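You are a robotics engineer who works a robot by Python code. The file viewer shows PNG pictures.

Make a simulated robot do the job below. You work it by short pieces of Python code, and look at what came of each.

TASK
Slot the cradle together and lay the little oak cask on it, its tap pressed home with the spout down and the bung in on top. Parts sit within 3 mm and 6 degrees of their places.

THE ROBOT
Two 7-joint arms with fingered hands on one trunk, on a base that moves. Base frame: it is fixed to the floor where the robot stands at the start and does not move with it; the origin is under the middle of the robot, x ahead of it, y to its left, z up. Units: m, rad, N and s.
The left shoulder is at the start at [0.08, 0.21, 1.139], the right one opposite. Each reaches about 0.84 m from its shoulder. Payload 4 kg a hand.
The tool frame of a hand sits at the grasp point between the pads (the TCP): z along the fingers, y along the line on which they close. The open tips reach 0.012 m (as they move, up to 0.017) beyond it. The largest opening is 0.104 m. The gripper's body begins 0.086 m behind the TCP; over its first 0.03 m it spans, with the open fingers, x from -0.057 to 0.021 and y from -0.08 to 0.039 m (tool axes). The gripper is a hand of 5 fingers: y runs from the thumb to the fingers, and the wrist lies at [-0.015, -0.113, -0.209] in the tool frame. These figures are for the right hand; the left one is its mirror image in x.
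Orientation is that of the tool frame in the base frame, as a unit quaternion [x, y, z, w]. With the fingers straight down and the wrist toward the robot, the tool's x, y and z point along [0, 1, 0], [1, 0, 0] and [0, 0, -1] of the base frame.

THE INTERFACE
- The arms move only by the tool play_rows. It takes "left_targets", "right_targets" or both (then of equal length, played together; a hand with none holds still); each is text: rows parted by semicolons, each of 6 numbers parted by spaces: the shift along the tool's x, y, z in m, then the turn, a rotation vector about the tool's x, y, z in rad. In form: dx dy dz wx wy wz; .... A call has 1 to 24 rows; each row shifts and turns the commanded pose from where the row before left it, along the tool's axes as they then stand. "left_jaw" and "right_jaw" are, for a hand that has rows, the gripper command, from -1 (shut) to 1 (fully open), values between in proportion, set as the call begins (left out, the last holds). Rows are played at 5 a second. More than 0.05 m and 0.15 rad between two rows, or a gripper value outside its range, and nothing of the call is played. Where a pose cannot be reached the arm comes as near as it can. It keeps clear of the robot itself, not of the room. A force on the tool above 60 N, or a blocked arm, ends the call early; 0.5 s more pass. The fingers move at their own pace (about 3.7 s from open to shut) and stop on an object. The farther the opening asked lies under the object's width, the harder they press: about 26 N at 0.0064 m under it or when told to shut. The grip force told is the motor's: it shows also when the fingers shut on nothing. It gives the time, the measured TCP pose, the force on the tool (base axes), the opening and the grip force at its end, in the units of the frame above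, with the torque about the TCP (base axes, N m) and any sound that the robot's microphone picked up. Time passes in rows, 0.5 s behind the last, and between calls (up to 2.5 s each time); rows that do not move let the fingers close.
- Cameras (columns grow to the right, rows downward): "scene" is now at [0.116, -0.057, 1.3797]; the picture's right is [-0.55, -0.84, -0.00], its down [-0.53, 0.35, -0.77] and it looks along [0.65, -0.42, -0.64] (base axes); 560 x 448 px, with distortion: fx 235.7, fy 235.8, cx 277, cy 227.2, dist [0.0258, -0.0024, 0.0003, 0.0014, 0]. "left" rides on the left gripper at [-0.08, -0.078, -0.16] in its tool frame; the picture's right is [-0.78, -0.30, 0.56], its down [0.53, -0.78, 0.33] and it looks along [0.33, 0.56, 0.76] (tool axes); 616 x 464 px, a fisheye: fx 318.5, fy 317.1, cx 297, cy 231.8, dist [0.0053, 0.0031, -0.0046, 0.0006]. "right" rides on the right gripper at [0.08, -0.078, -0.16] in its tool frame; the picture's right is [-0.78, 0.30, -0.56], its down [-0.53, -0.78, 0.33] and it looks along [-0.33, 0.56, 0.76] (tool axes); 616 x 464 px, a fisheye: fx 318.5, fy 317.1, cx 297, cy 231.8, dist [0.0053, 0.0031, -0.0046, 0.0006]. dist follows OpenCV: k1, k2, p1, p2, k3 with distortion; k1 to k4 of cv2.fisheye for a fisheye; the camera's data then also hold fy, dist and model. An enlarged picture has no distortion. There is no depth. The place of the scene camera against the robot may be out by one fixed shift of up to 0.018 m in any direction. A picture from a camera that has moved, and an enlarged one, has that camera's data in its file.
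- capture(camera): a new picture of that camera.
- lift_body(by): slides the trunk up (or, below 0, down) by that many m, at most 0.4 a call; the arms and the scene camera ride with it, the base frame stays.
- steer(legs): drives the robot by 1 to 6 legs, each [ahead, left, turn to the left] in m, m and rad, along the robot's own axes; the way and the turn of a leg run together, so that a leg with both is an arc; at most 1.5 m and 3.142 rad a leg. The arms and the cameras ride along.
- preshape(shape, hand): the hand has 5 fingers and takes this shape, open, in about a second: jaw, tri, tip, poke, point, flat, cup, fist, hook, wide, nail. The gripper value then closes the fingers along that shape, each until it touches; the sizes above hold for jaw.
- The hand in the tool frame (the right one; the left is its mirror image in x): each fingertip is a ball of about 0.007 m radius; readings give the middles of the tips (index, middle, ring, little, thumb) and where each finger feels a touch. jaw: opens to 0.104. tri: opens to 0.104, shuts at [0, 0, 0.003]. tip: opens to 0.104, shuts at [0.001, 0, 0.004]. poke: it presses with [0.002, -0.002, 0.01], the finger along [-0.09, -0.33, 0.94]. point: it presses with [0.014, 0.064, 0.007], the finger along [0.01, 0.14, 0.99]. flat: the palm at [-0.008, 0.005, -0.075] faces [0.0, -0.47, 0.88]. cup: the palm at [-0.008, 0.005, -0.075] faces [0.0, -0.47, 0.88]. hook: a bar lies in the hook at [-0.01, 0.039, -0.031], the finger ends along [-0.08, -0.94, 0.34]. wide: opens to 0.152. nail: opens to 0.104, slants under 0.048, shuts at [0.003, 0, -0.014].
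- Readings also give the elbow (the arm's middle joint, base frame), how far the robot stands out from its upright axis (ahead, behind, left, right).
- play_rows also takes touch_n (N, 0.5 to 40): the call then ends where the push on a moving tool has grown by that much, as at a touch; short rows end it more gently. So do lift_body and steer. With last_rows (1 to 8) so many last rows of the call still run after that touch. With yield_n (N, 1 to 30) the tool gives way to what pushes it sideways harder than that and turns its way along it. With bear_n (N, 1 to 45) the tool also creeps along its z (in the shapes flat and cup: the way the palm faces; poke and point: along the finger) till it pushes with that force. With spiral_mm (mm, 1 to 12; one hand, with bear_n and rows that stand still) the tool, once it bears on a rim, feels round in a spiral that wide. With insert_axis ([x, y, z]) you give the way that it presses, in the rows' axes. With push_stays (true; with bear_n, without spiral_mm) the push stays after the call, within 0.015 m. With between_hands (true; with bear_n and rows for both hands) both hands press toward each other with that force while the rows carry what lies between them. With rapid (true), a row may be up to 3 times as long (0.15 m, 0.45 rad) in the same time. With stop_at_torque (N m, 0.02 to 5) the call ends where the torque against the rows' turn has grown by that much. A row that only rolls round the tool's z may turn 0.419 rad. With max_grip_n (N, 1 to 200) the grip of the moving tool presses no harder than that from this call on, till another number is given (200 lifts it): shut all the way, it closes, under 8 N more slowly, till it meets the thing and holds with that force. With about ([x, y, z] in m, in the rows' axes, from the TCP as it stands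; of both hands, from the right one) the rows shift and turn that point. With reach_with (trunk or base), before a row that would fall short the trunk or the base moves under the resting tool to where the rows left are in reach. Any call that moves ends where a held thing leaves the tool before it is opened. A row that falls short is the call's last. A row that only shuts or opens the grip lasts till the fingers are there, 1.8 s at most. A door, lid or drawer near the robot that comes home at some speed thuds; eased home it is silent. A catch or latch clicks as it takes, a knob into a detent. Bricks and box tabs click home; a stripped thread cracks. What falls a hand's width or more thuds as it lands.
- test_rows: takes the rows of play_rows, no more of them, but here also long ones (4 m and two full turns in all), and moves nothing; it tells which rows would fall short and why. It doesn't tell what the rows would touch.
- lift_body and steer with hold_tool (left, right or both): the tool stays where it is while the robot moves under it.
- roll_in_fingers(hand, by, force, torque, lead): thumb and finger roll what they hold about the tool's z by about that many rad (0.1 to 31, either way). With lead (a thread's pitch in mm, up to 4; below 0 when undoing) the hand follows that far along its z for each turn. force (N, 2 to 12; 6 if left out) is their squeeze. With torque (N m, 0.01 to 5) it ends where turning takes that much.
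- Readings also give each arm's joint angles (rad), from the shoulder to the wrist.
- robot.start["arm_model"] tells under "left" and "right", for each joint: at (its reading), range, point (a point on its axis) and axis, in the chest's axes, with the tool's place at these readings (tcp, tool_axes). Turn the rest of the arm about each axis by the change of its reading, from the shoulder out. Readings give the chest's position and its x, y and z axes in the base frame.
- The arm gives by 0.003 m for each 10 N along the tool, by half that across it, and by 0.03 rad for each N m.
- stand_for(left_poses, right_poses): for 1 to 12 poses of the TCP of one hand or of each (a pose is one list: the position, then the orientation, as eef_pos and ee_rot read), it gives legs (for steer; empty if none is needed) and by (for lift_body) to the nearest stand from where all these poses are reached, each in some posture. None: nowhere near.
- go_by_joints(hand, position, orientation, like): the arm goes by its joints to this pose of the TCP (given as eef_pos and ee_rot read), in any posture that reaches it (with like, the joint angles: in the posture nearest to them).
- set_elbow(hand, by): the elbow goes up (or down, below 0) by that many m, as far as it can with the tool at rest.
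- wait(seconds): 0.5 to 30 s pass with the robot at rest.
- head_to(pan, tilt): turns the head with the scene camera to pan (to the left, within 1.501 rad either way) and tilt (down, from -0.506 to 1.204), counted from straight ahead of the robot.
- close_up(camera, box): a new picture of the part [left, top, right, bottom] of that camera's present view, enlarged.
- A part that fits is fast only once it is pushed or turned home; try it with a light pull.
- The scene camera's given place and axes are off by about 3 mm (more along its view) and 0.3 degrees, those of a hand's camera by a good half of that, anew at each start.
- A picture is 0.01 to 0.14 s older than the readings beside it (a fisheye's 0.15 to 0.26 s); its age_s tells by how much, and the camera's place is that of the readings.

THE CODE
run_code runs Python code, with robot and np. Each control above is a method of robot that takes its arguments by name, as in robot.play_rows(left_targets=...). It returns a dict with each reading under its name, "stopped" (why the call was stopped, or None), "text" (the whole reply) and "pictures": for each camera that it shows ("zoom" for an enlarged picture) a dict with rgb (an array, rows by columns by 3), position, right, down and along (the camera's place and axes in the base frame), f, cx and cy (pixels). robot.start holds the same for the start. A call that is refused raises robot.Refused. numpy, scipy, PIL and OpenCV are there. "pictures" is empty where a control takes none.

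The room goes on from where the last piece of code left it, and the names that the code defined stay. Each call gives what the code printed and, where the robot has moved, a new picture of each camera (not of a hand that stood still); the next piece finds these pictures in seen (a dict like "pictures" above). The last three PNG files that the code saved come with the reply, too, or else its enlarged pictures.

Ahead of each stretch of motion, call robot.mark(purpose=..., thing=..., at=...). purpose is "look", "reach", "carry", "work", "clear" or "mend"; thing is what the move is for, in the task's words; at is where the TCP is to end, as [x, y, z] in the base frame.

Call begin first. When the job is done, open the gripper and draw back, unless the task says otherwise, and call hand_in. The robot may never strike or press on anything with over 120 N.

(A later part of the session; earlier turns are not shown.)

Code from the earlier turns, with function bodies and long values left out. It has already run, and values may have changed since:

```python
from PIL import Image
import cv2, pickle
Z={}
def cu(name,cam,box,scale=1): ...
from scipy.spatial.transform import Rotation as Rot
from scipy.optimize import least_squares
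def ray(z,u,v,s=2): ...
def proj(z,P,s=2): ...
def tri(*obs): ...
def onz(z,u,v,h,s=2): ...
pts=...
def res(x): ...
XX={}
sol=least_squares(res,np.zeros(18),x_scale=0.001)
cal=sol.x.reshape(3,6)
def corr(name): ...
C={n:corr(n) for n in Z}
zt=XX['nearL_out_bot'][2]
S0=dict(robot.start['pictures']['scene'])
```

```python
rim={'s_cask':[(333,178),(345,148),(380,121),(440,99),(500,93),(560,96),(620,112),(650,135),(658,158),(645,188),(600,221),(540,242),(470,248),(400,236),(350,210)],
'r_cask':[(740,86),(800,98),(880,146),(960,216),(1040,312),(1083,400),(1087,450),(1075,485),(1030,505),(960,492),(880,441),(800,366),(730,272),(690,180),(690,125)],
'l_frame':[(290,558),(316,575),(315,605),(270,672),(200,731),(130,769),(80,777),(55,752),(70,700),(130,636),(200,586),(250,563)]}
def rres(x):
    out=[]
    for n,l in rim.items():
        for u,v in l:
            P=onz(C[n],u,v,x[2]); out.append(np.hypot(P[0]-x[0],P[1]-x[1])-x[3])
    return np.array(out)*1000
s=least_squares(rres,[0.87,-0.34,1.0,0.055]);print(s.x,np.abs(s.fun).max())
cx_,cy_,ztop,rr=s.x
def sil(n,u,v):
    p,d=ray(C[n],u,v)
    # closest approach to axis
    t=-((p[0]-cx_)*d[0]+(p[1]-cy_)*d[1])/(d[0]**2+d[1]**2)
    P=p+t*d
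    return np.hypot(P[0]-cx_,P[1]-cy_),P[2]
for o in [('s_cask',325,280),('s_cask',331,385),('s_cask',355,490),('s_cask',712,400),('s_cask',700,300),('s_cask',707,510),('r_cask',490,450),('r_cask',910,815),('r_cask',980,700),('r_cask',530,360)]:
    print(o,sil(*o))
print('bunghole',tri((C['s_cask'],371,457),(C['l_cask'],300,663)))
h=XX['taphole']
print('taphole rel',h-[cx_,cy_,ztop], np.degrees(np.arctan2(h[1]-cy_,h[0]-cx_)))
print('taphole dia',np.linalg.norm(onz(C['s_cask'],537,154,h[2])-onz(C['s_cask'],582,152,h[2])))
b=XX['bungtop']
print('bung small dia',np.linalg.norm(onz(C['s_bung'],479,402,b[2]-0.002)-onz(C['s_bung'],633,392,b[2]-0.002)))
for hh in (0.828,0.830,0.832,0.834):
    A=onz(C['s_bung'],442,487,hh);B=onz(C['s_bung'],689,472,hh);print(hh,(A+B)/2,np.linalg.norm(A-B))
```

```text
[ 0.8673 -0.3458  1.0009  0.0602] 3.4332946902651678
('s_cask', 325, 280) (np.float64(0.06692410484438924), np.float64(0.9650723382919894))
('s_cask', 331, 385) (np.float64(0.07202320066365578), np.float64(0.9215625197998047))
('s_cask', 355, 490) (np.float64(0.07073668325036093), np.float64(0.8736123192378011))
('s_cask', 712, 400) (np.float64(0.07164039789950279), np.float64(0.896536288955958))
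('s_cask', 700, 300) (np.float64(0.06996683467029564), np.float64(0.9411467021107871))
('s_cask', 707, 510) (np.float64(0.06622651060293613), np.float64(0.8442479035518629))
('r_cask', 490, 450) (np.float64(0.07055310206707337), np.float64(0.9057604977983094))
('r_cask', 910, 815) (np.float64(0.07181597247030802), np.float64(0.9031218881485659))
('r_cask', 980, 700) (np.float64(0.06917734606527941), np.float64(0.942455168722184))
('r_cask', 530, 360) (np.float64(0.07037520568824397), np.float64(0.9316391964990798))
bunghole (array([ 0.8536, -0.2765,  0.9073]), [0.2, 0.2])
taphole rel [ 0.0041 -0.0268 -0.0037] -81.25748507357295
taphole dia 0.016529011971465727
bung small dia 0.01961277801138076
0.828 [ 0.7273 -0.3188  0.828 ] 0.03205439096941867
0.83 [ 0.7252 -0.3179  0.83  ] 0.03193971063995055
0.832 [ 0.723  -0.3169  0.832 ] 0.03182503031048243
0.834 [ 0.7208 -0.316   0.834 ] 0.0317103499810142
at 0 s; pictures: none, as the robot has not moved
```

```python
F0=np.mean([XX[k] for k in ('nearL_out','nearR_out','farL_out','farR_out')],0)
dv=XX['farL_out']+XX['farR_out']-XX['nearL_out']-XX['nearR_out']
TH=np.arctan2(dv[1],dv[0]);print(F0,TH,np.degrees(TH))
RT=Rot.from_euler('z',TH).as_matrix(); O=np.array([F0[0],F0[1],0])
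def T(P): return (np.asarray(P)-O)@RT
def W(p): return np.asarray(p,float)@RT.T+O
zf=F0[2]
for n,l in {'r_frame':[(354,505),(401,559),(404,477),(448,532),(702,317),(742,365),(740,296),(778,345),(664,868),(707,919),(704,837),(745,888),(965,643),(1003,689),(998,616),(1035,662)],
 's_frame':[(422,586),(472,579),(409,552),(459,544),(322,328),(370,322),(312,301),(358,294),(759,529),(808,521),(742,497),(792,488),(632,283),(678,277),(618,256),(663,249)]}.items():
    print(n);print(np.array([T(onz(C[n],u,v,zf))[:2] for u,v in l]).T*1000)
print('boards')
for k,o in {'b1 top-left front':[(C['s_boards'],372,312),(C['l_frame'],1058,407)],'b1 bottom-left':[(C['s_boards'],356,509),(C['l_frame'],913,658)],
 'b2 top-left':[(C['s_boards'],288,187),(C['l_frame'],897,354)],'b2 bot-left':[(C['s_boards'],275,379),(C['l_frame'],792,590)]}.items():
    X,e=tri(*o);print(k,T(X),e)
def ona(z,u,v,a,s=2):
    p,d=ray(z,u,v,s); p=T(p); d=d@RT; return p+d*(a-p[0])/d[0]
a1=T(onz(C['s_boards'],356,509,zt))[0]; a2=T(onz(C['s_boards'],275,379,zt))[0]
for uv in [(356,509),(404,502),(407,469),(449,497),(636,469),(640,436),(677,463),(724,457),(372,312),(421,306),(762,262),(719,267),(545,355),(490,348),(620,336)]: print(uv,ona(C['s_boards'],*uv,a1))
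for uv in [(275,379),(288,187),(333,182),(654,144),(614,148),(450,232),(405,226),(520,216)]: print(uv,ona(C['s_boards'],*uv,a2))
cu('s_tap','scene',[318,202,350,236],2)
cu('r_tap','right',[270,130,390,260],2)
cu('s_head','scene',[212,158,254,190],2)
```

```text
[ 0.6614 -0.463   0.8449] -0.33016176507107803 -18.91687569516257
r_frame
[[-61.0645 -60.8129 -46.939  -47.3816  47.4685  47.6995  61.2368  60.8015 -60.4857 -60.5094 -47.4943 -47.8754  46.8873  47.0273  60.8937  60.8205]
 [ 50.9821  37.8826  51.1119  37.8987  50.7093  37.6637  50.764   37.547  -38.3452 -51.1808 -38.1906 -50.9884 -38.4877 -51.4849 -38.094  -51.1498]]
s_frame
[[-61.1409 -61.6403 -47.9107 -48.0114  48.1634  47.606   60.8632  60.9167 -60.9465 -61.0241 -47.9427 -47.6664  47.3113  46.8779  60.5067  60.6289]
 [ 51.3017  38.4793  51.2696  38.1897  51.3983  37.9198  51.2839  38.0922 -37.6303 -50.8303 -37.5137 -51.2555 -37.6607 -51.0499 -37.6476 -51.0553]]
boards
b1 top-left front [ 0.1254 -0.1175  0.8962] [0.3, 0.3]
b1 bottom-left [ 0.1274 -0.1198  0.8132] [0.0, 0.0]
b2 top-left [ 0.2154 -0.1181  0.896 ] [0.3, 0.3]
b2 bot-left [ 0.2168 -0.1192  0.8132] [0.1, 0.1]
(356, 509) [ 0.1244 -0.1185  0.8154]
(404, 502) [ 0.1244 -0.1366  0.8154]
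(407, 469) [ 0.1244 -0.1363  0.8296]
(449, 497) [ 0.1244 -0.1538  0.8147]
(636, 469) [ 0.1244 -0.226   0.815 ]
(640, 436) [ 0.1244 -0.2253  0.8294]
(677, 463) [ 0.1244 -0.2421  0.815 ]
(724, 457) [ 0.1244 -0.2608  0.8146]
(372, 312) [ 0.1244 -0.1171  0.8964]
(421, 306) [ 0.1244 -0.1347  0.8962]
(762, 262) [ 0.1244 -0.2605  0.8957]
(719, 267) [ 0.1244 -0.2443  0.8959]
(545, 355) [ 0.1244 -0.1833  0.8696]
(490, 348) [ 0.1244 -0.1621  0.8756]
(620, 336) [ 0.1244 -0.2108  0.8732]
(275, 379) [ 0.2134 -0.1179  0.8154]
(288, 187) [ 0.2134 -0.1173  0.8968]
(333, 182) [ 0.2134 -0.1345  0.8966]
(654, 144) [ 0.2134 -0.2602  0.8959]
(614, 148) [ 0.2134 -0.2442  0.8963]
(450, 232) [ 0.2134 -0.1826  0.8696]
(405, 226) [ 0.2134 -0.1644  0.8746]
(520, 216) [ 0.2134 -0.2101  0.8726]
s_tap (445, 560, 3) 3093.4 -466.2 330.3
r_tap (616, 616, 3) 1419.9 149.2 485.8
s_head (445, 560, 3) 3143.5 865.9 930.3
at 0 s; pictures: s_tap.png, r_tap.png, s_head.png
```

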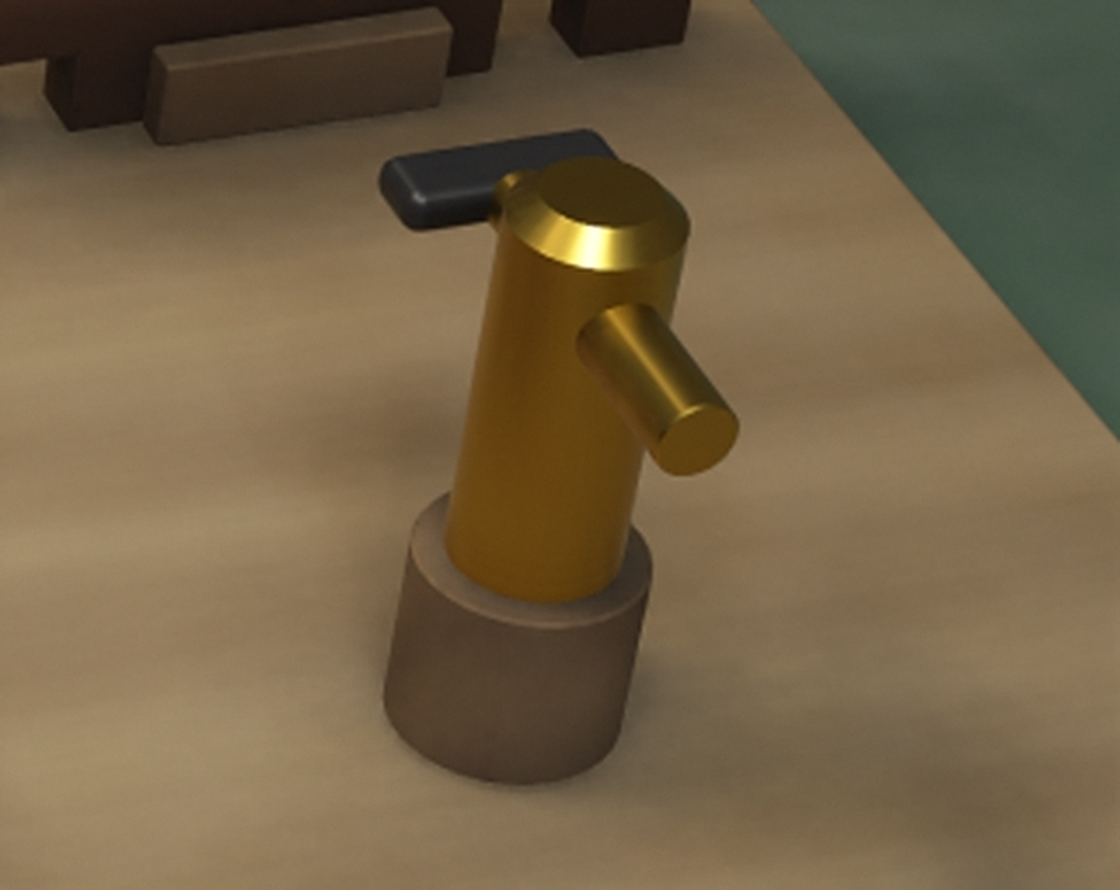

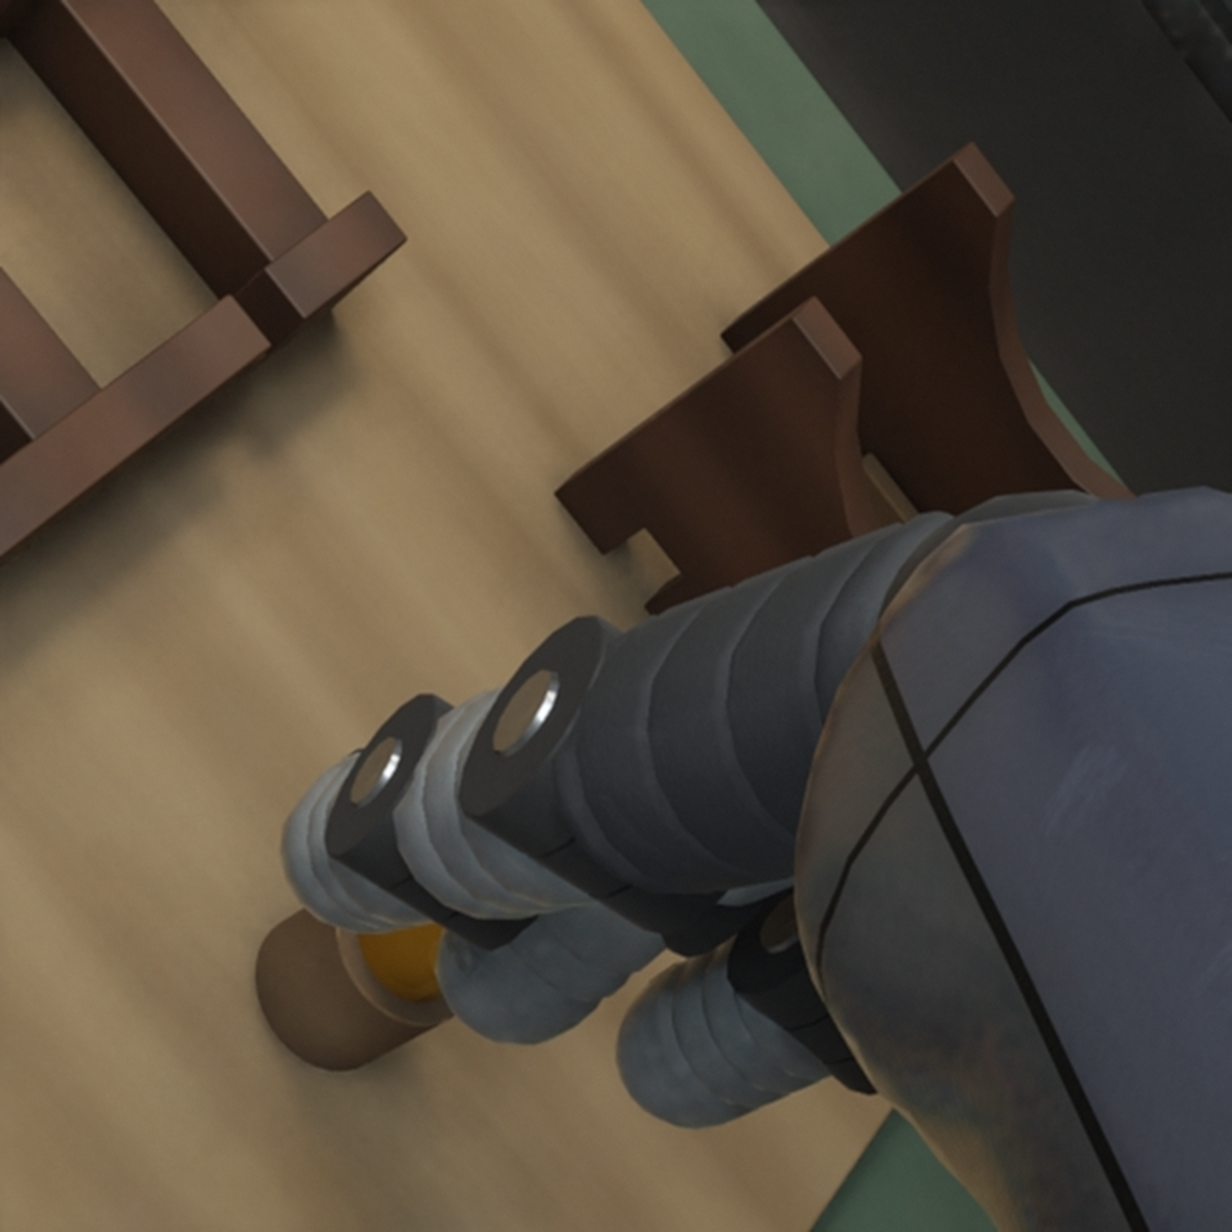

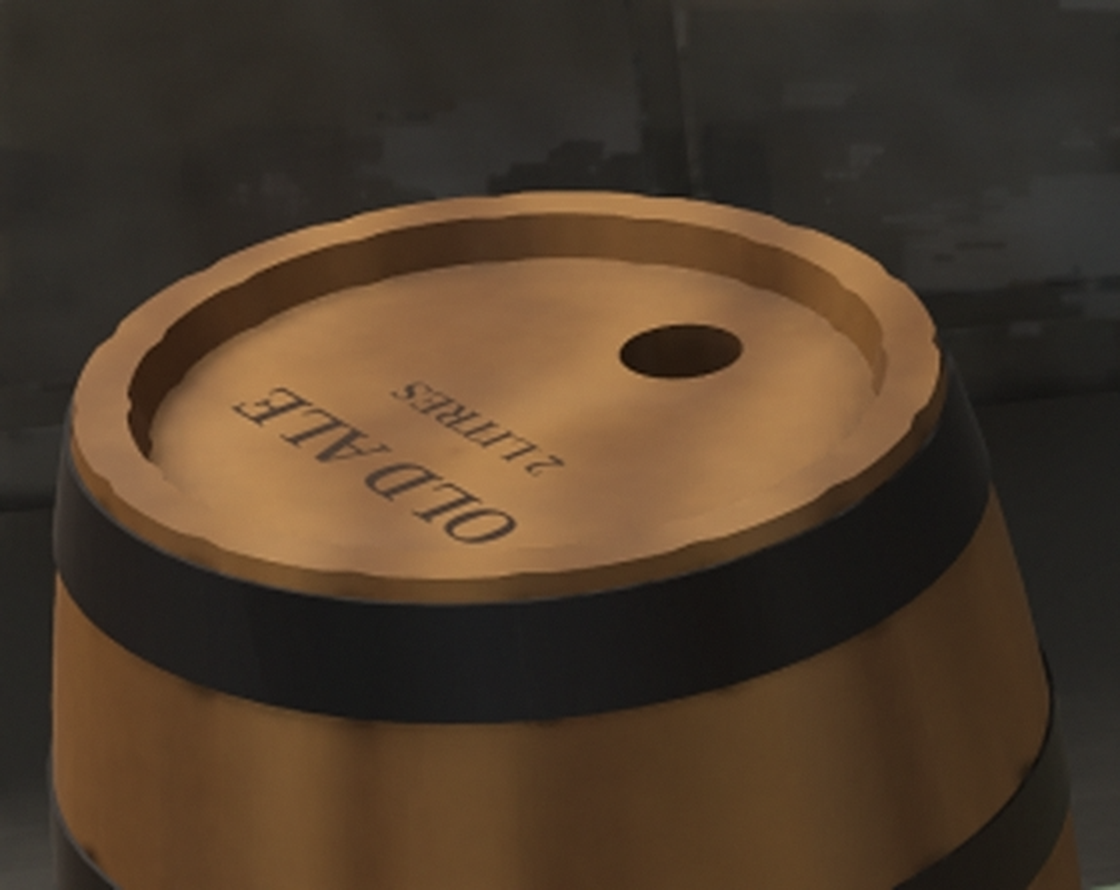

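```python
print([T(onz(corr('r_tap'),u,v,0.896)) for u,v in [(791,316),(813,295),(861,359),(838,380),(953,160),(972,142)]])
C['s_tap']=corr('s_tap');C['s_head']=corr('s_head');C['r_tap']=corr('r_tap')
A=onz(C['s_tap'],385,695,zt);B=onz(C['s_tap'],622,722,zt);print('socket',T((A+B)/2),np.linalg.norm(A-B))
ta=T((A+B)/2)
print('tap top',ona(C['s_tap'],598,191,ta[0]),'sock top',ona(C['s_tap'],532,555,ta[0]),ona(C['s_tap'],447,545,ta[0]),ona(C['s_tap'],623,560,ta[0]))
AM=robot.start['arm_model']
class Arm:
    def __init__(s,side):
        m=AM[side]; s.q0=np.array(m['at']); s.rng=np.array(m['range']); s.P=np.array(m['point']); s.A=np.array(m['axis']); s.A/=np.linalg.norm(s.A,axis=1)[:,None]
        s.tcp=np.array(m['tcp']); s.R0=Rot.from_matrix(np.array(m['tool_axes']).T).as_matrix()
    def fk(s,q):
        R=np.eye(3);t=np.zeros(3);pts=[];ax=[]
        for i in range(7):
            pts.append(R@s.P[i]+t);ax.append(R@s.A[i])
            a=s.A[i];th=q[i]-s.q0[i];K=np.array([[0,-a[2],a[1]],[a[2],0,-a[0]],[-a[1],a[0],0]])
            Ri=np.eye(3)+np.sin(th)*K+(1-np.cos(th))*K@K
            t=t+R@(s.P[i]-Ri@s.P[i]);R=R@Ri
        return R@s.tcp+t,R@s.R0,np.array(pts),np.array(ax)
    def ik(s,p,Rt,q,it=60,k=0.1):
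        q=np.array(q,float);mid=s.rng.mean(1);hw=(s.rng[:,1]-s.rng[:,0])/2
        for n in range(it):
            x,R,P,A=s.fk(q)
            e=np.r_[p-x,0.3*Rot.from_matrix(Rt@R.T).as_rotvec()]
            J=np.r_[np.cross(A,x-P).T,0.3*A.T]
            Ji=J.T@np.linalg.inv(J@J.T+1e-4*np.eye(6))
            u=(q-mid)/hw
            dq=Ji@e+(np.eye(7)-Ji@J)@(-k*u**3*(n<it-6))
            m=np.abs(dq).max()
            if m>0.3:dq*=0.3/m
            q=np.clip(q+dq,s.rng[:,0],s.rng[:,1])
        return q,np.linalg.norm(e),P
ARM={'left':Arm('left'),'right':Arm('right')}
for sd in ARM:
    a=ARM[sd];x,R,P,A=a.fk(np.zeros(7));print(sd,x,'\n',R,'\n',P,'\n',A)
    x,R,P,A=a.fk(a.q0);print((P-x)@R,A@R)
```

```text
[array([ 0.1242, -0.1167,  0.896 ]), array([ 0.1354, -0.1168,  0.896 ]), array([ 0.1348, -0.1341,  0.896 ]), array([ 0.1234, -0.1336,  0.896 ]), array([ 0.2133, -0.1172,  0.896 ]), array([ 0.2247, -0.1174,  0.896 ])]
socket [-0.0294 -0.1594  0.8154] 0.03358491903321119
tap top [-0.0294 -0.1587  0.9064] sock top [-0.0294 -0.1592  0.8437] [-0.0294 -0.1457  0.8481] [-0.0294 -0.1738  0.84  ]
left [ 0.044   0.1956 -0.8357] 
 [[-0.0002  0.7997 -0.6004]
 [ 1.     -0.001  -0.0016]
 [-0.0019 -0.6004 -0.7997]] 
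 [[ 0.0776  0.2124  0.0698]
 [ 0.0777  0.2123 -0.0002]
 [ 0.0779  0.2121 -0.0902]
 [ 0.0583  0.2117 -0.3002]
 [ 0.0784  0.2115 -0.3962]
 [ 0.0789  0.2111 -0.6002]
 [ 0.079   0.2109 -0.6702]] 
 [[-0.002   0.002   1.    ]
 [ 0.0001 -1.      0.002 ]
 [-0.0019  0.0021  1.    ]
 [ 0.     -1.      0.002 ]
 [-0.0019  0.002   1.    ]
 [ 0.0001 -1.      0.002 ]
 [-0.0018  0.002   1.    ]]
[[ 0.2104 -0.4114 -0.118 ]
 [ 0.2105 -0.4115 -0.048 ]
 [ 0.1441 -0.3572 -0.0203]
 [-0.0108 -0.2403  0.0621]
 [ 0.0074 -0.208  -0.0286]
 [ 0.015  -0.1135 -0.2093]
 [ 0.015  -0.0714 -0.1534]] [[-0.0009  0.0009 -1.    ]
 [-0.6332 -0.774  -0.0001]
 [ 0.7363 -0.6022 -0.3087]
 [-0.6764 -0.6406 -0.3636]
 [-0.0372 -0.4634  0.8854]
 [-0.9992  0.0328 -0.0248]
 [ 0.0001 -0.6018 -0.7987]]
right [ 0.0441 -0.1944 -0.8348] 
 [[-0.      0.7998 -0.6002]
 [ 1.     -0.0012 -0.0017]
 [-0.0021 -0.6002 -0.7998]] 
 [[ 0.0776 -0.2076  0.0707]
 [ 0.0777 -0.2078  0.0007]
 [ 0.0778 -0.208  -0.0894]
 [ 0.0583 -0.2083 -0.2994]
 [ 0.0785 -0.2085 -0.3954]
 [ 0.0789 -0.2089 -0.5994]
 [ 0.0791 -0.2091 -0.6694]] 
 [[ 0.002  -0.002  -1.    ]
 [ 0.0001 -1.      0.0021]
 [ 0.0019 -0.002  -1.    ]
 [-0.0001 -1.      0.0021]
 [ 0.002  -0.0021 -1.    ]
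 [-0.0001 -1.      0.0021]
 [ 0.002  -0.0021 -1.    ]]
[[ 0.2723 -0.2588 -0.1179]
 [ 0.2724 -0.259  -0.0479]
 [ 0.1866 -0.2531 -0.0208]
 [-0.0085 -0.2491  0.0591]
 [ 0.0027 -0.2075 -0.0291]
 [-0.015  -0.1135 -0.2092]
 [-0.015  -0.0713 -0.1533]] [[ 0.0009 -0.0011  1.    ]
 [-0.0679 -0.9977 -0.0011]
 [-0.9518  0.0645  0.2999]
 [-0.1975 -0.8768 -0.4384]
 [-0.0869  0.4612 -0.8831]
 [-0.9954 -0.0768  0.0579]
 [ 0.      0.6019  0.7986]]
at 0 s; pictures: none, as the robot has not moved
```

```python
Z['l_0']=robot.start['pictures']['left'];Z['r_0']=robot.start['pictures']['right']
C['l_0']=corr('l_0');C['r_0']=corr('r_0')
for h in (0.15,0.2,0.25,0.3):
    print(h,[onz(C['l_0'],u,v,h,1)[:2] for u,v in [(521,391),(464,414),(581,411)]],[onz(C['r_0'],u,v,h,1)[:2] for u,v in [(20,297),(41,360),(10,421)]])
X,e=tri((C['l_0'],438,224,1),(C['r_0'],82,78,1),(C['s_0'],201,281,1));print('table corner',T(X),e)
X,e=tri((C['l_0'],475,295,1),(C['r_0'],87,229,1));print('leg foot',T(X),e)
X,e=tri((C['l_0'],462,205,1),(C['r_0'],100,84,1));print('mat corner',T(X),e)
print('edge',T(onz(C['r_0'],290,333,0.807,1)),T(onz(C['r_0'],150,180,0.807,1)))
# bung hole size
bh=np.array([0.8536,-0.2765,0.9073]);n=bh-[cx_,cy_,bh[2]];n/=np.linalg.norm(n)
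def onpl(z,u,v,P,n,s=2):
    p,d=ray(z,u,v,s);return p+d*((P-p)@n)/(d@n)
for uv in [(288,630),(273,650),(313,696),(327,675),(290,686),(312,640)]:
    print(np.linalg.norm(onpl(C['l_cask'],*uv,bh,n)-bh))
rim2=[(70,432),(82,372),(130,312),(235,251),(400,207),(560,191),(700,201),(830,238),(915,295),(940,355),(905,428),(800,503),(660,554),(430,578),(270,565),(140,520),(85,470)]
for h in (1.003,1.005,1.007):
    P=np.array([onz(C['s_head'],u,v,h)[:2] for u,v in rim2])
    s=least_squares(lambda x:np.linalg.norm(P-x[:2],axis=1)-x[2],[.87,-.34,.06]);print(h,s.x,np.abs(s.fun).max(),T([*s.x[:2],h]))
```

```text
0.15 [array([ 0.2359, -0.1115]), array([0.2551, 0.0845]), array([ 0.0643, -0.2635])] [array([ 0.2499, -0.0805]), array([ 0.1167, -0.2404]), array([-0.1266, -0.2248])]
0.2 [array([ 0.2442, -0.1103]), array([0.2625, 0.0768]), array([ 0.0804, -0.2554])] [array([ 0.2505, -0.0952]), array([ 0.1233, -0.2479]), array([-0.1089, -0.233 ])]
0.25 [array([ 0.2525, -0.1091]), array([0.2699, 0.0691]), array([ 0.0965, -0.2473])] [array([ 0.2511, -0.1099]), array([ 0.1299, -0.2553]), array([-0.0912, -0.2411])]
0.3 [array([ 0.2608, -0.1079]), array([0.2774, 0.0614]), array([ 0.1126, -0.2392])] [array([ 0.2517, -0.1246]), array([ 0.1366, -0.2628]), array([-0.0735, -0.2493])]
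table corner [-0.1683  0.318   0.8138] [2.9, 7.7, 8.4]
leg foot [-0.1536  0.3093  0.0123] [1.2, 1.2]
mat corner [-0.1535  0.2788  0.8159] [1.0, 1.0]
edge [-0.1752 -0.2605  0.807 ] [-0.183   0.0715  0.807 ]
0.010000013933521129
0.010548092728498349
0.010745719757143536
0.010158481273695523
0.011384538484078418
0.010901852434129972
1.003 [ 0.8662 -0.3452  0.0577] 0.000646632806167155 [0.1555 0.1778 1.003 ]
1.005 [ 0.8623 -0.3438  0.0574] 0.0006432652348736939 [0.1514 0.1779 1.005 ]
1.007 [ 0.8584 -0.3423  0.0571] 0.0006398976941734622 [0.1472 0.1781 1.007 ]
at 0 s; pictures: none, as the robot has not moved
```

```python
def Ryz(y,z):
    z=np.array(z,float);z/=np.linalg.norm(z);y=np.array(y,float);y-=z*(y@z);y/=np.linalg.norm(y)
    return np.array([np.cross(y,z),y,z]).T
def Rd(deg): return Ryz([np.cos(np.radians(deg)),np.sin(np.radians(deg)),0],[0,0,-1])
def Rax(ax,deg): return Rot.from_rotvec(np.array(ax,float)/np.linalg.norm(ax)*np.radians(deg)).as_matrix()
def chain(side,poses,stand,q=None,verbose=True):
    a=ARM[side];q=a.q0 if q is None else q
    Rs=Rax([0,0,1],stand[2]);c=np.array([stand[0],stand[1],stand[3]])
    for n,p,R in poses:
        p=(np.array(p)-c)@Rs;R=Rs.T@R
        x0,R0,_,_=a.fk(q);rv=Rot.from_matrix(R@R0.T).as_rotvec()
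        for t in np.linspace(0,1,6)[1:]:
            q,e,P=a.ik(x0+(p-x0)*t,Rot.from_rotvec(rv*t).as_matrix()@R0,q,it=16)
        m=np.minimum(q-a.rng[:,0],a.rng[:,1]-q)
        if verbose: print(f'{side[0]} {n:10s} err {e*1000:5.1f} margin {m.min():.2f} j{m.argmin()+1}',q.round(2),'elbow',(Rs@P[3]+c).round(2))
    return q
ck=np.array([0.14,0.18,0.915]);cf=np.array([0,0,0.94])
RP=[('b1',[0.13,-0.185,0.858],Rd(0)),('far up',[0.054,0,0.92],Rd(0)),('b2',[0.219,-0.185,0.858],Rd(0)),('near up',[-0.054,0,0.92],Rd(0)),('near',[-0.054,0,0.858],Rd(0)),
('tap',[-0.029,-0.159,0.885],Rd(90)),('tap up',[0.11,0.18,1.09],Rd(90)),('tapin',[0.11,0.18,1.035],Rd(90)),
('cask',ck+[0,-0.08,0],Ryz([0,0,-1],[0,1,0])),('caskf',cf+[0,-0.08,0],Ryz([1,0,0],[0,1,0]))]
LP=[('turn0',[0.155,0.178,0.99],Rd(20)),('turn1',[0.14,0.18,0.99],Rd(-40)),('turn2',[0.14,0.18,0.99],Rd(-100)),('cask',ck+[0,0.08,0],Ryz([0,0,-1],[0,-1,0])),('caskf',cf+[0,0.08,0],Ryz([1,0,0],[0,-1,0]))]
for st in [(-0.5,0.14,0,1.2),(-0.5,0.14,0,1.27)]:
    print(st);chain('right',RP,st);chain('left',LP,st)
```

```text
(-0.5, 0.14, 0, 1.2)
r b1         err   0.0 margin 0.93 j6 [ 0.81  0.91 -1.02  1.17  0.67 -1.08  0.12] elbow [-0.27 -0.25  1.01]
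r far up     err   0.0 margin 0.52 j6 [ 0.58  0.83 -1.07  1.67  0.39 -1.49  0.64] elbow [-0.25 -0.2   0.99]
r b2         err   0.0 margin 0.58 j4 [ 0.47  1.11 -0.83  0.61  0.75 -0.91 -0.05] elbow [-0.19 -0.2   1.06]
r near up    err   0.0 margin 0.31 j6 [ 0.73  0.5  -1.12  2.08  0.17 -1.7   0.55] elbow [-0.33 -0.17  0.93]
r near       err   0.0 margin 0.54 j6 [ 0.69  0.17 -0.97  1.99 -0.05 -1.47  0.31] elbow [-0.4  -0.11  0.9 ]
r tap        err   0.0 margin 0.22 j6 [ 0.96  0.92 -0.95  1.22  1.4  -1.79 -1.48] elbow [-0.3  -0.27  1.01]
r tap up     err   0.0 margin 0.43 j6 [-0.05  1.59 -0.87  0.49  1.52 -1.58 -1.03] elbow [-0.12 -0.07  1.19]
r tapin      err   0.0 margin 0.46 j6 [-0.05  1.44 -0.74  0.56  1.35 -1.55 -1.06] elbow [-0.13 -0.07  1.15]
r cask       err 488.2 margin 0.00 j7 [ 0.41  0.94 -0.87  0.82  1.59 -1.42 -3.  ] elbow [-0.21 -0.18  1.01]
r caskf      err 924.6 margin 0.00 j1 [ 1.87  0.7  -2.49  1.89  1.62 -0.3  -3.  ] elbow [-0.49 -0.26  0.98]
l turn0      err   0.0 margin 0.67 j6 [-0.76  1.2   0.8   1.01 -1.04 -1.34  0.38] elbow [-0.23  0.15  1.08]
l turn1      err   0.0 margin 0.49 j6 [-0.6   1.21  0.92  1.09 -0.41 -1.51 -0.86] elbow [-0.2   0.18  1.08]
l turn2      err  11.8 margin 0.00 j4 [-0.11  1.56  0.74  0.03 -0.1  -1.62 -1.63] elbow [-0.13  0.31  1.18]
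l cask       err 519.2 margin 0.00 j7 [ 0.51  0.93 -0.74  0.78  1.51 -1.58 -3.  ] elbow [-0.23  0.48  1.01]
l caskf      err  40.2 margin 0.00 j7 [ 0.7   0.21 -1.07  1.47 -1.4   0.56 -3.  ] elbow [-0.39  0.4   0.9 ]
(-0.5, 0.14, 0, 1.27)
r b1         err   0.0 margin 1.00 j4 [ 0.75  0.79 -0.97  1.04  0.61 -0.92  0.04] elbow [-0.28 -0.22  1.05]
r far up     err   0.0 margin 0.67 j6 [ 0.53  0.58 -0.96  1.58  0.19 -1.34  0.5 ] elbow [-0.3  -0.16  1.01]
r b2         err   0.0 margin 0.35 j4 [ 0.38  1.06 -0.68  0.39  0.71 -0.73 -0.19] elbow [-0.19 -0.17  1.11]
r near up    err   0.0 margin 0.57 j6 [ 0.64  0.13 -0.9   1.98 -0.07 -1.44  0.28] elbow [-0.41 -0.1   0.97]
r near       err   0.0 margin 0.72 j4 [ 0.53 -0.02 -0.72  1.85 -0.14 -1.2   0.2 ] elbow [-0.45 -0.07  0.97]
r tap        err   0.0 margin 0.21 j6 [ 0.84  0.74 -0.71  1.11  1.1  -1.8  -1.67] elbow [-0.3  -0.22  1.04]
r tap up     err   0.0 margin 0.50 j6 [-0.03  1.42 -0.81  0.57  1.41 -1.51 -1.06] elbow [-0.13 -0.07  1.21]
r tapin      err   0.0 margin 0.54 j4 [-0.05  1.31 -0.73  0.57  1.3  -1.46 -1.12] elbow [-0.14 -0.07  1.18]
r cask       err 536.8 margin 0.00 j7 [ 0.37  0.87 -0.88  0.69  1.6  -1.35 -3.  ] elbow [-0.22 -0.16  1.07]
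r caskf      err   0.0 margin 0.20 j5 [ 1.3   0.73 -1.62  0.96  2.67 -1.12 -0.52] elbow [-0.39 -0.27  1.05]
l turn0      err   0.0 margin 0.78 j6 [-0.75  1.07  0.8   0.98 -0.98 -1.22  0.46] elbow [-0.24  0.17  1.11]
l turn1      err   0.0 margin 0.61 j6 [-0.57  1.04  0.83  1.06 -0.24 -1.4  -0.84] elbow [-0.22  0.2   1.11]
l turn2      err  57.9 margin 0.00 j4 [-0.08  1.49  0.59  0.03  0.05 -1.48 -1.7 ] elbow [-0.13  0.32  1.23]
l cask       err 566.7 margin 0.00 j7 [ 0.46  0.87 -0.71  0.65  1.47 -1.52 -3.  ] elbow [-0.23  0.46  1.06]
l caskf      err   0.0 margin 1.03 j5 [-0.09  0.12 -0.12  1.23  1.83 -0.74 -0.32] elbow [-0.4   0.35  0.97]
at 0 s; pictures: none, as the robot has not moved
```

```python
LAST=dict(robot.start)
def upd(r,show=True,sides=('left','right')):
    LAST.update({k:v for k,v in r.items() if k!='pictures'})
    if show:
        print('t',r.get('clock'),'stopped:',r.get('stopped'))
        for s in sides:
            p,R=pose(s)
            print(' ',s,'p',p,'y',R[:,1].round(3),'z',R[:,2].round(3),'F',(np.array(LAST[s+'_contact_force'])@RT).round(1),'Tq',(np.array(LAST[s+'_torque'])@RT).round(2),'w',LAST[s+'_gripper_width'],'gf',LAST[s+'_finger_force'])
    return r
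def pose(s):
    return T(LAST[s+'_eef_pos']),RT.T@Rot.from_quat(LAST[s+'_ee_rot']).as_matrix()
def mark(purpose,thing,p): robot.mark(purpose=purpose,thing=thing,at=[float(v) for v in W(p)])
x,y,h=LAST['robot x, y, heading']
tg=W([-0.5,0.14,0])[:2]-[x,y];th=TH-h
tg=np.array([[np.cos(h),np.sin(h)],[-np.sin(h),np.cos(h)]])@tg
V=np.array([[np.sin(th),-(1-np.cos(th))],[1-np.cos(th),np.sin(th)]])/th
leg=np.linalg.solve(V,tg);print(leg,th)
mark('reach','the cradle parts and the cask',[-0.008,0.14,1.17])
r=upd(robot.steer(legs=[[float(leg[0]),float(leg[1]),float(th)]]))
r=upd(robot.lift_body(by=0.08))
r=upd(robot.head_to(pan=-0.25,tilt=0.85))
print(r['text']);print(T(LAST['chest position']))
```

```text
[ 0.257  -0.1254] -0.328161765071078
t 2.5 stopped: None
  left p [-0.0096  0.1402  1.0889] y [ 1.    -0.001 -0.005] z [-0.005  0.003 -1.   ] F [-1.   0.4 -0.2] Tq [ 0.03 -0.01 -0.03] w 0.1037 gf 0.0
  right p [-0.161  -0.3411  1.0898] y [ 1.     0.002 -0.004] z [-0.004  0.001 -1.   ] F [ 0.2  0.2 -0.5] Tq [0.02 0.02 0.01] w 0.1038 gf 0.1
t 4.0 stopped: None
  left p [-0.01    0.1394  1.1693] y [ 1.    -0.002 -0.002] z [-0.002  0.001 -1.   ] F [-0.1  0.6 -0.2] Tq [ 0.   -0.01  0.03] w 0.1037 gf 0.1
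  right p [-0.1614 -0.3407  1.1694] y [ 1.     0.002 -0.003] z [-0.003 -0.    -1.   ] F [-0.1 -0.8  0. ] Tq [ 0.01 -0.04 -0.01] w 0.1038 gf 0.1
t 5.3 stopped: None
  left p [-0.01    0.1397  1.1697] y [ 1.    -0.001 -0.002] z [-0.002  0.001 -1.   ] F [0.  0.  0.1] Tq [ 0.01 -0.02  0.01] w 0.1037 gf 0.2
  right p [-0.1603 -0.3423  1.1697] y [ 1.     0.002 -0.003] z [-0.003 -0.    -1.   ] F [0.6 0.5 0.4] Tq [-0.01  0.01  0.01] w 0.1038 gf 0.0
clock: 5.3
left_eef_pos: [0.6972, -0.3276, 1.1697]
left_ee_rot: [0.814, 0.581, 0.0, -0.001]
left_contact_force: [0.0, 0.0, 0.1]
left_torque: [0.0, -0.02, 0.01]
left_gripper_width: 0.1037
left_finger_force: 0.2
left_shape: jaw
left_fingertips: [[-0.0061, 0.0578, 0.0031], [0.0111, 0.0594, 0.0034], [0.0277, 0.0597, -0.0002], [0.0435, 0.0568, -0.019], [0.0003, -0.0597, 0.0011]]
left_joint angles: [-0.885, 1.258, 0.393, 1.593, -0.846, -2.014, -0.042]
left_elbow: [0.4677, -0.2567, 1.1083]
right_eef_pos: [0.3988, -0.7349, 1.1697]
right_ee_rot: [0.813, 0.582, -0.001, -0.001]
right_contact_force: [0.7, 0.3, 0.4]
right_torque: [-0.01, 0.01, 0.01]
right_gripper_width: 0.1038
right_finger_force: 0.0
right_shape: jaw
right_fingertips: [[0.0057, 0.0579, 0.003], [-0.0114, 0.0592, 0.0041], [-0.0281, 0.0586, -0.0004], [-0.043, 0.057, -0.0193], [-0.0001, -0.0588, 0.0023]]
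right_joint angles: [1.501, 1.267, -0.476, 1.723, 1.33, -2.014, -0.096]
right_elbow: [0.1613, -0.6579, 1.1116]
trunk travel left (down, up): [-0.594, 0.246]
robot x, y, heading: [0.2316, -0.1647, -0.326]
stands out: [0.57, 0.27, 0.298, 0.555]
chest position: [0.2336, -0.1678, 1.2186]
chest axes: [[0.9465, -0.3228, -0.002], [0.3228, 0.9465, 0.002], [0.0012, -0.0026, 1.0]]
head pan, tilt: [-0.251, 0.852]
[-0.5004  0.1406  1.2186]
at 5 s; pictures: scene, right, left
```

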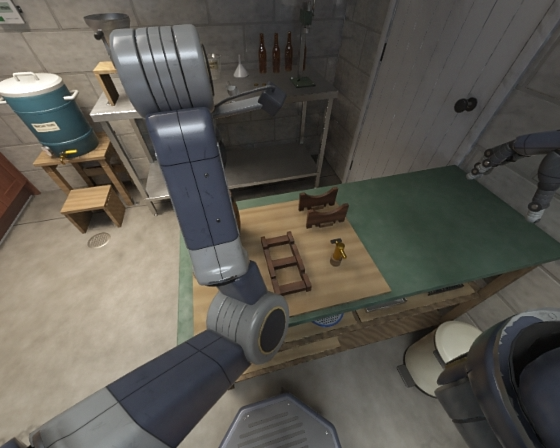

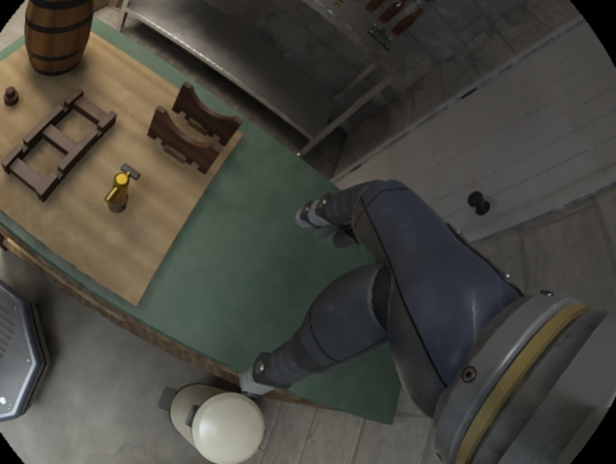

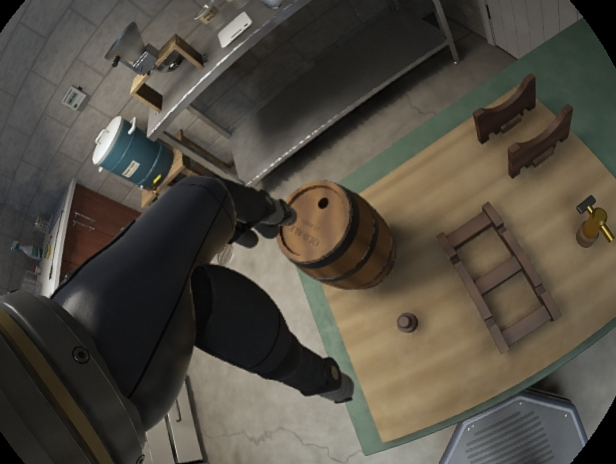

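```python
POSE={}
def cu(name,cam,box,scale=2,save=True):
    r=robot.close_up(camera=cam,box=[int(b) for b in box])
    z=r['pictures']['zoom']; Z[name]=z; POSE[name]={s:pose(s) for s in('left','right')}
    im=Image.fromarray(z['rgb'])
    if scale!=1: im=im.resize((int(im.width*scale),int(im.height*scale)),Image.LANCZOS)
    if save: im.save(name+'.png')
    print(name,z['rgb'].shape,z['f'],z['cx'],z['cy'])
    return z
cu('l1_cask','left',[270,170,405,300])
cu('l1_frame','left',[432,198,565,356])
cu('s1_all','scene',[252,184,358,298])
```

```text
l1_cask (616, 616, 3) 1385.7 119.3 292.7
l1_frame (616, 616, 3) 823.1 -372.7 136.0
s1_all (445, 560, 3) 922.8 171.0 168.9
at 5 s; pictures: l1_cask.png, l1_frame.png, s1_all.png
```

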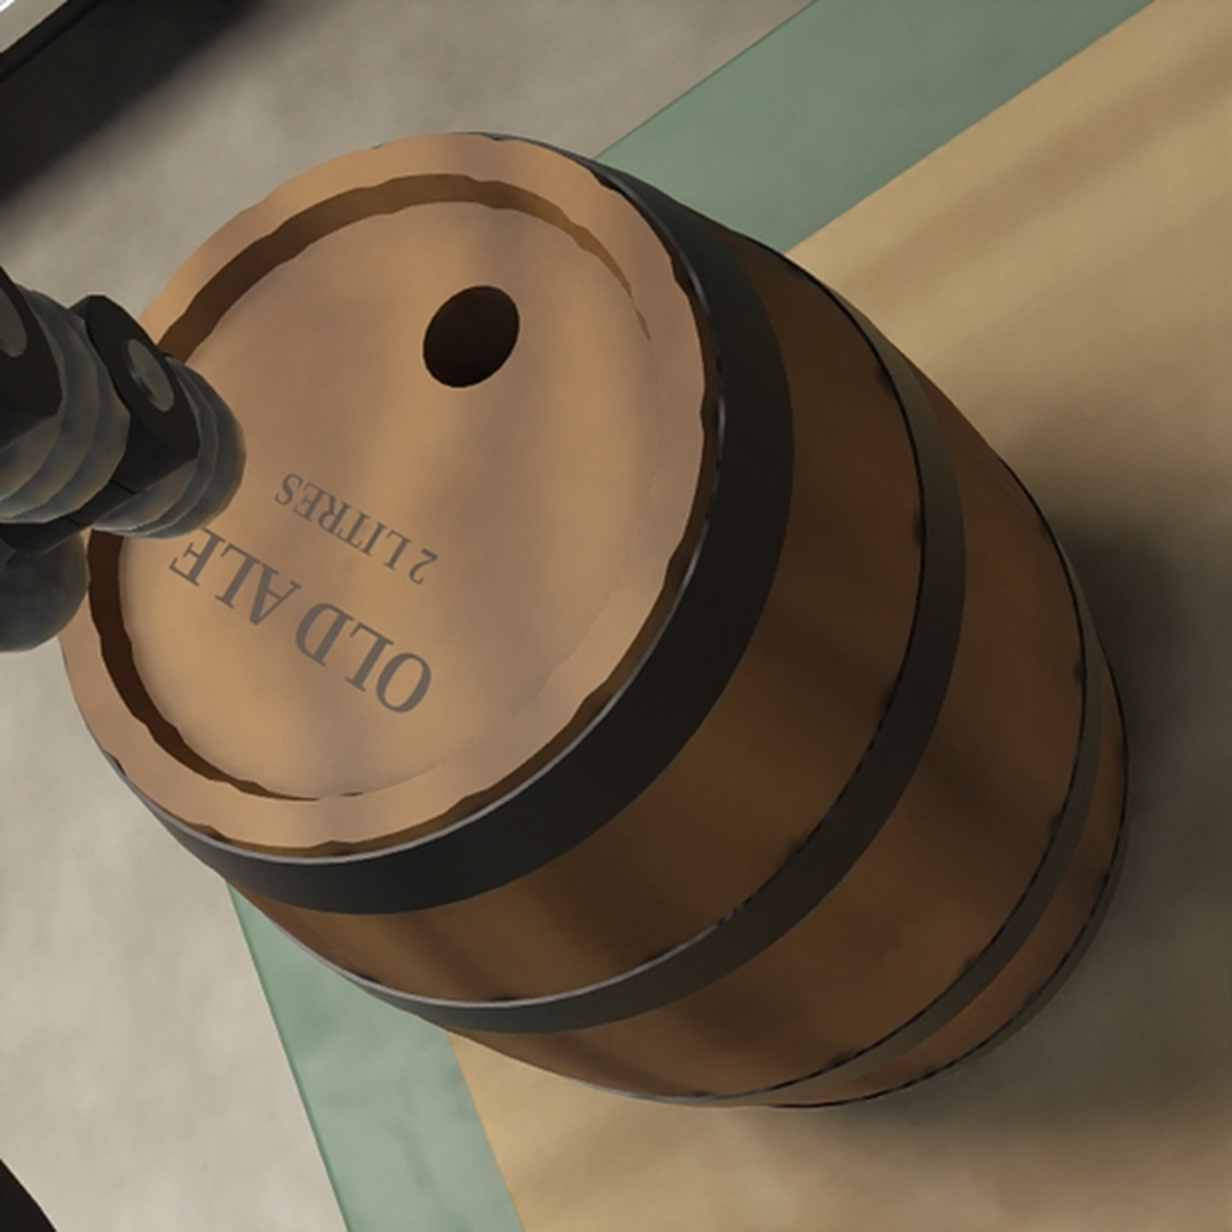

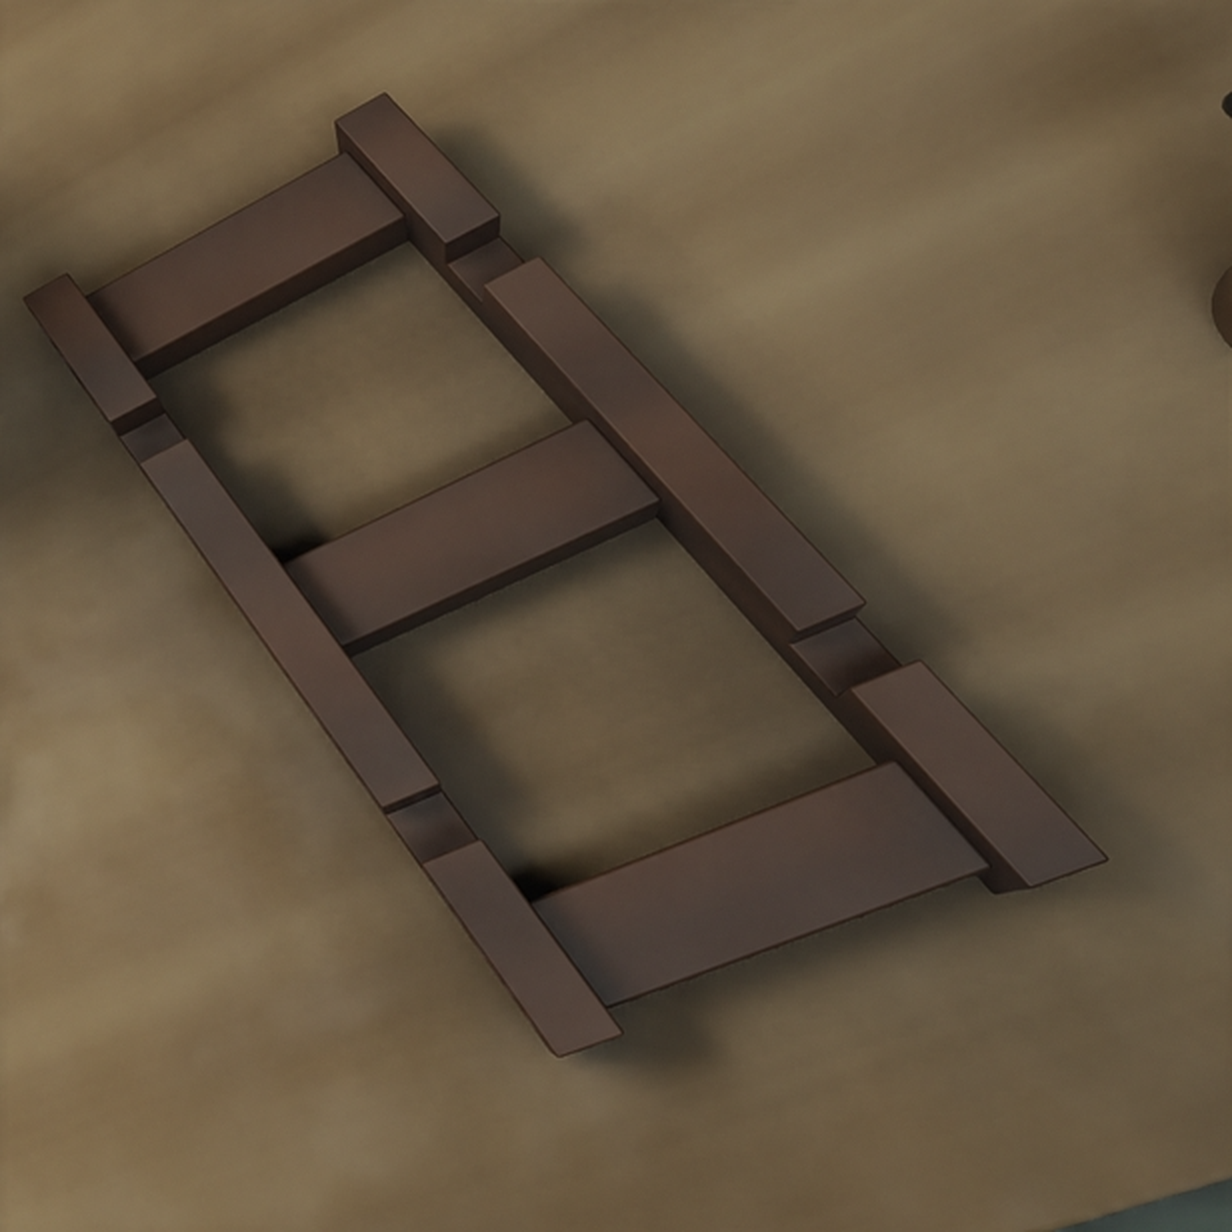

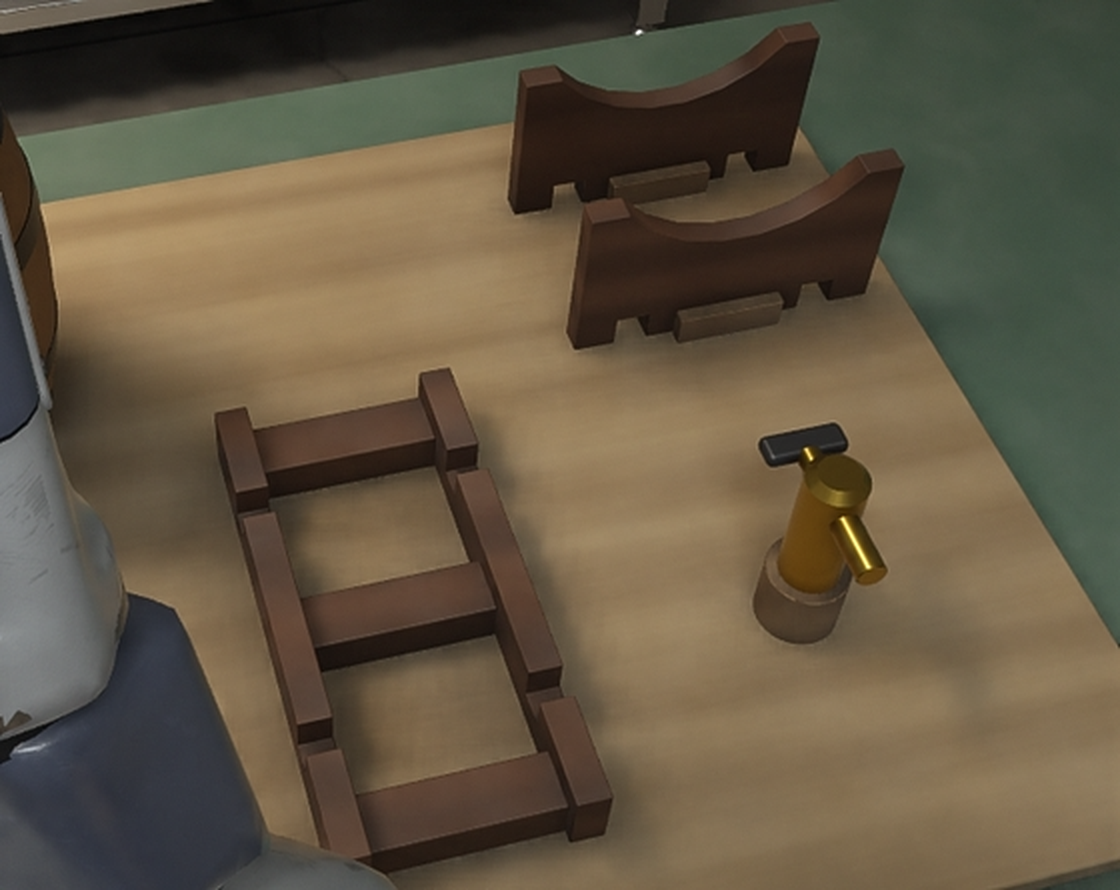

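```python
cu('r1_boards','right',[135,72,252,182])
cu('r1_tap','right',[90,150,155,220])
cu('r1_frame','right',[0,85,125,205])
```

```text
r1_boards (616, 616, 3) 1305.7 803.1 810.1
r1_tap (616, 616, 3) 2048.7 1594.3 665.2
r1_frame (616, 616, 3) 673.9 1019.9 592.7
at 5 s; pictures: r1_boards.png, r1_tap.png, r1_frame.png
```

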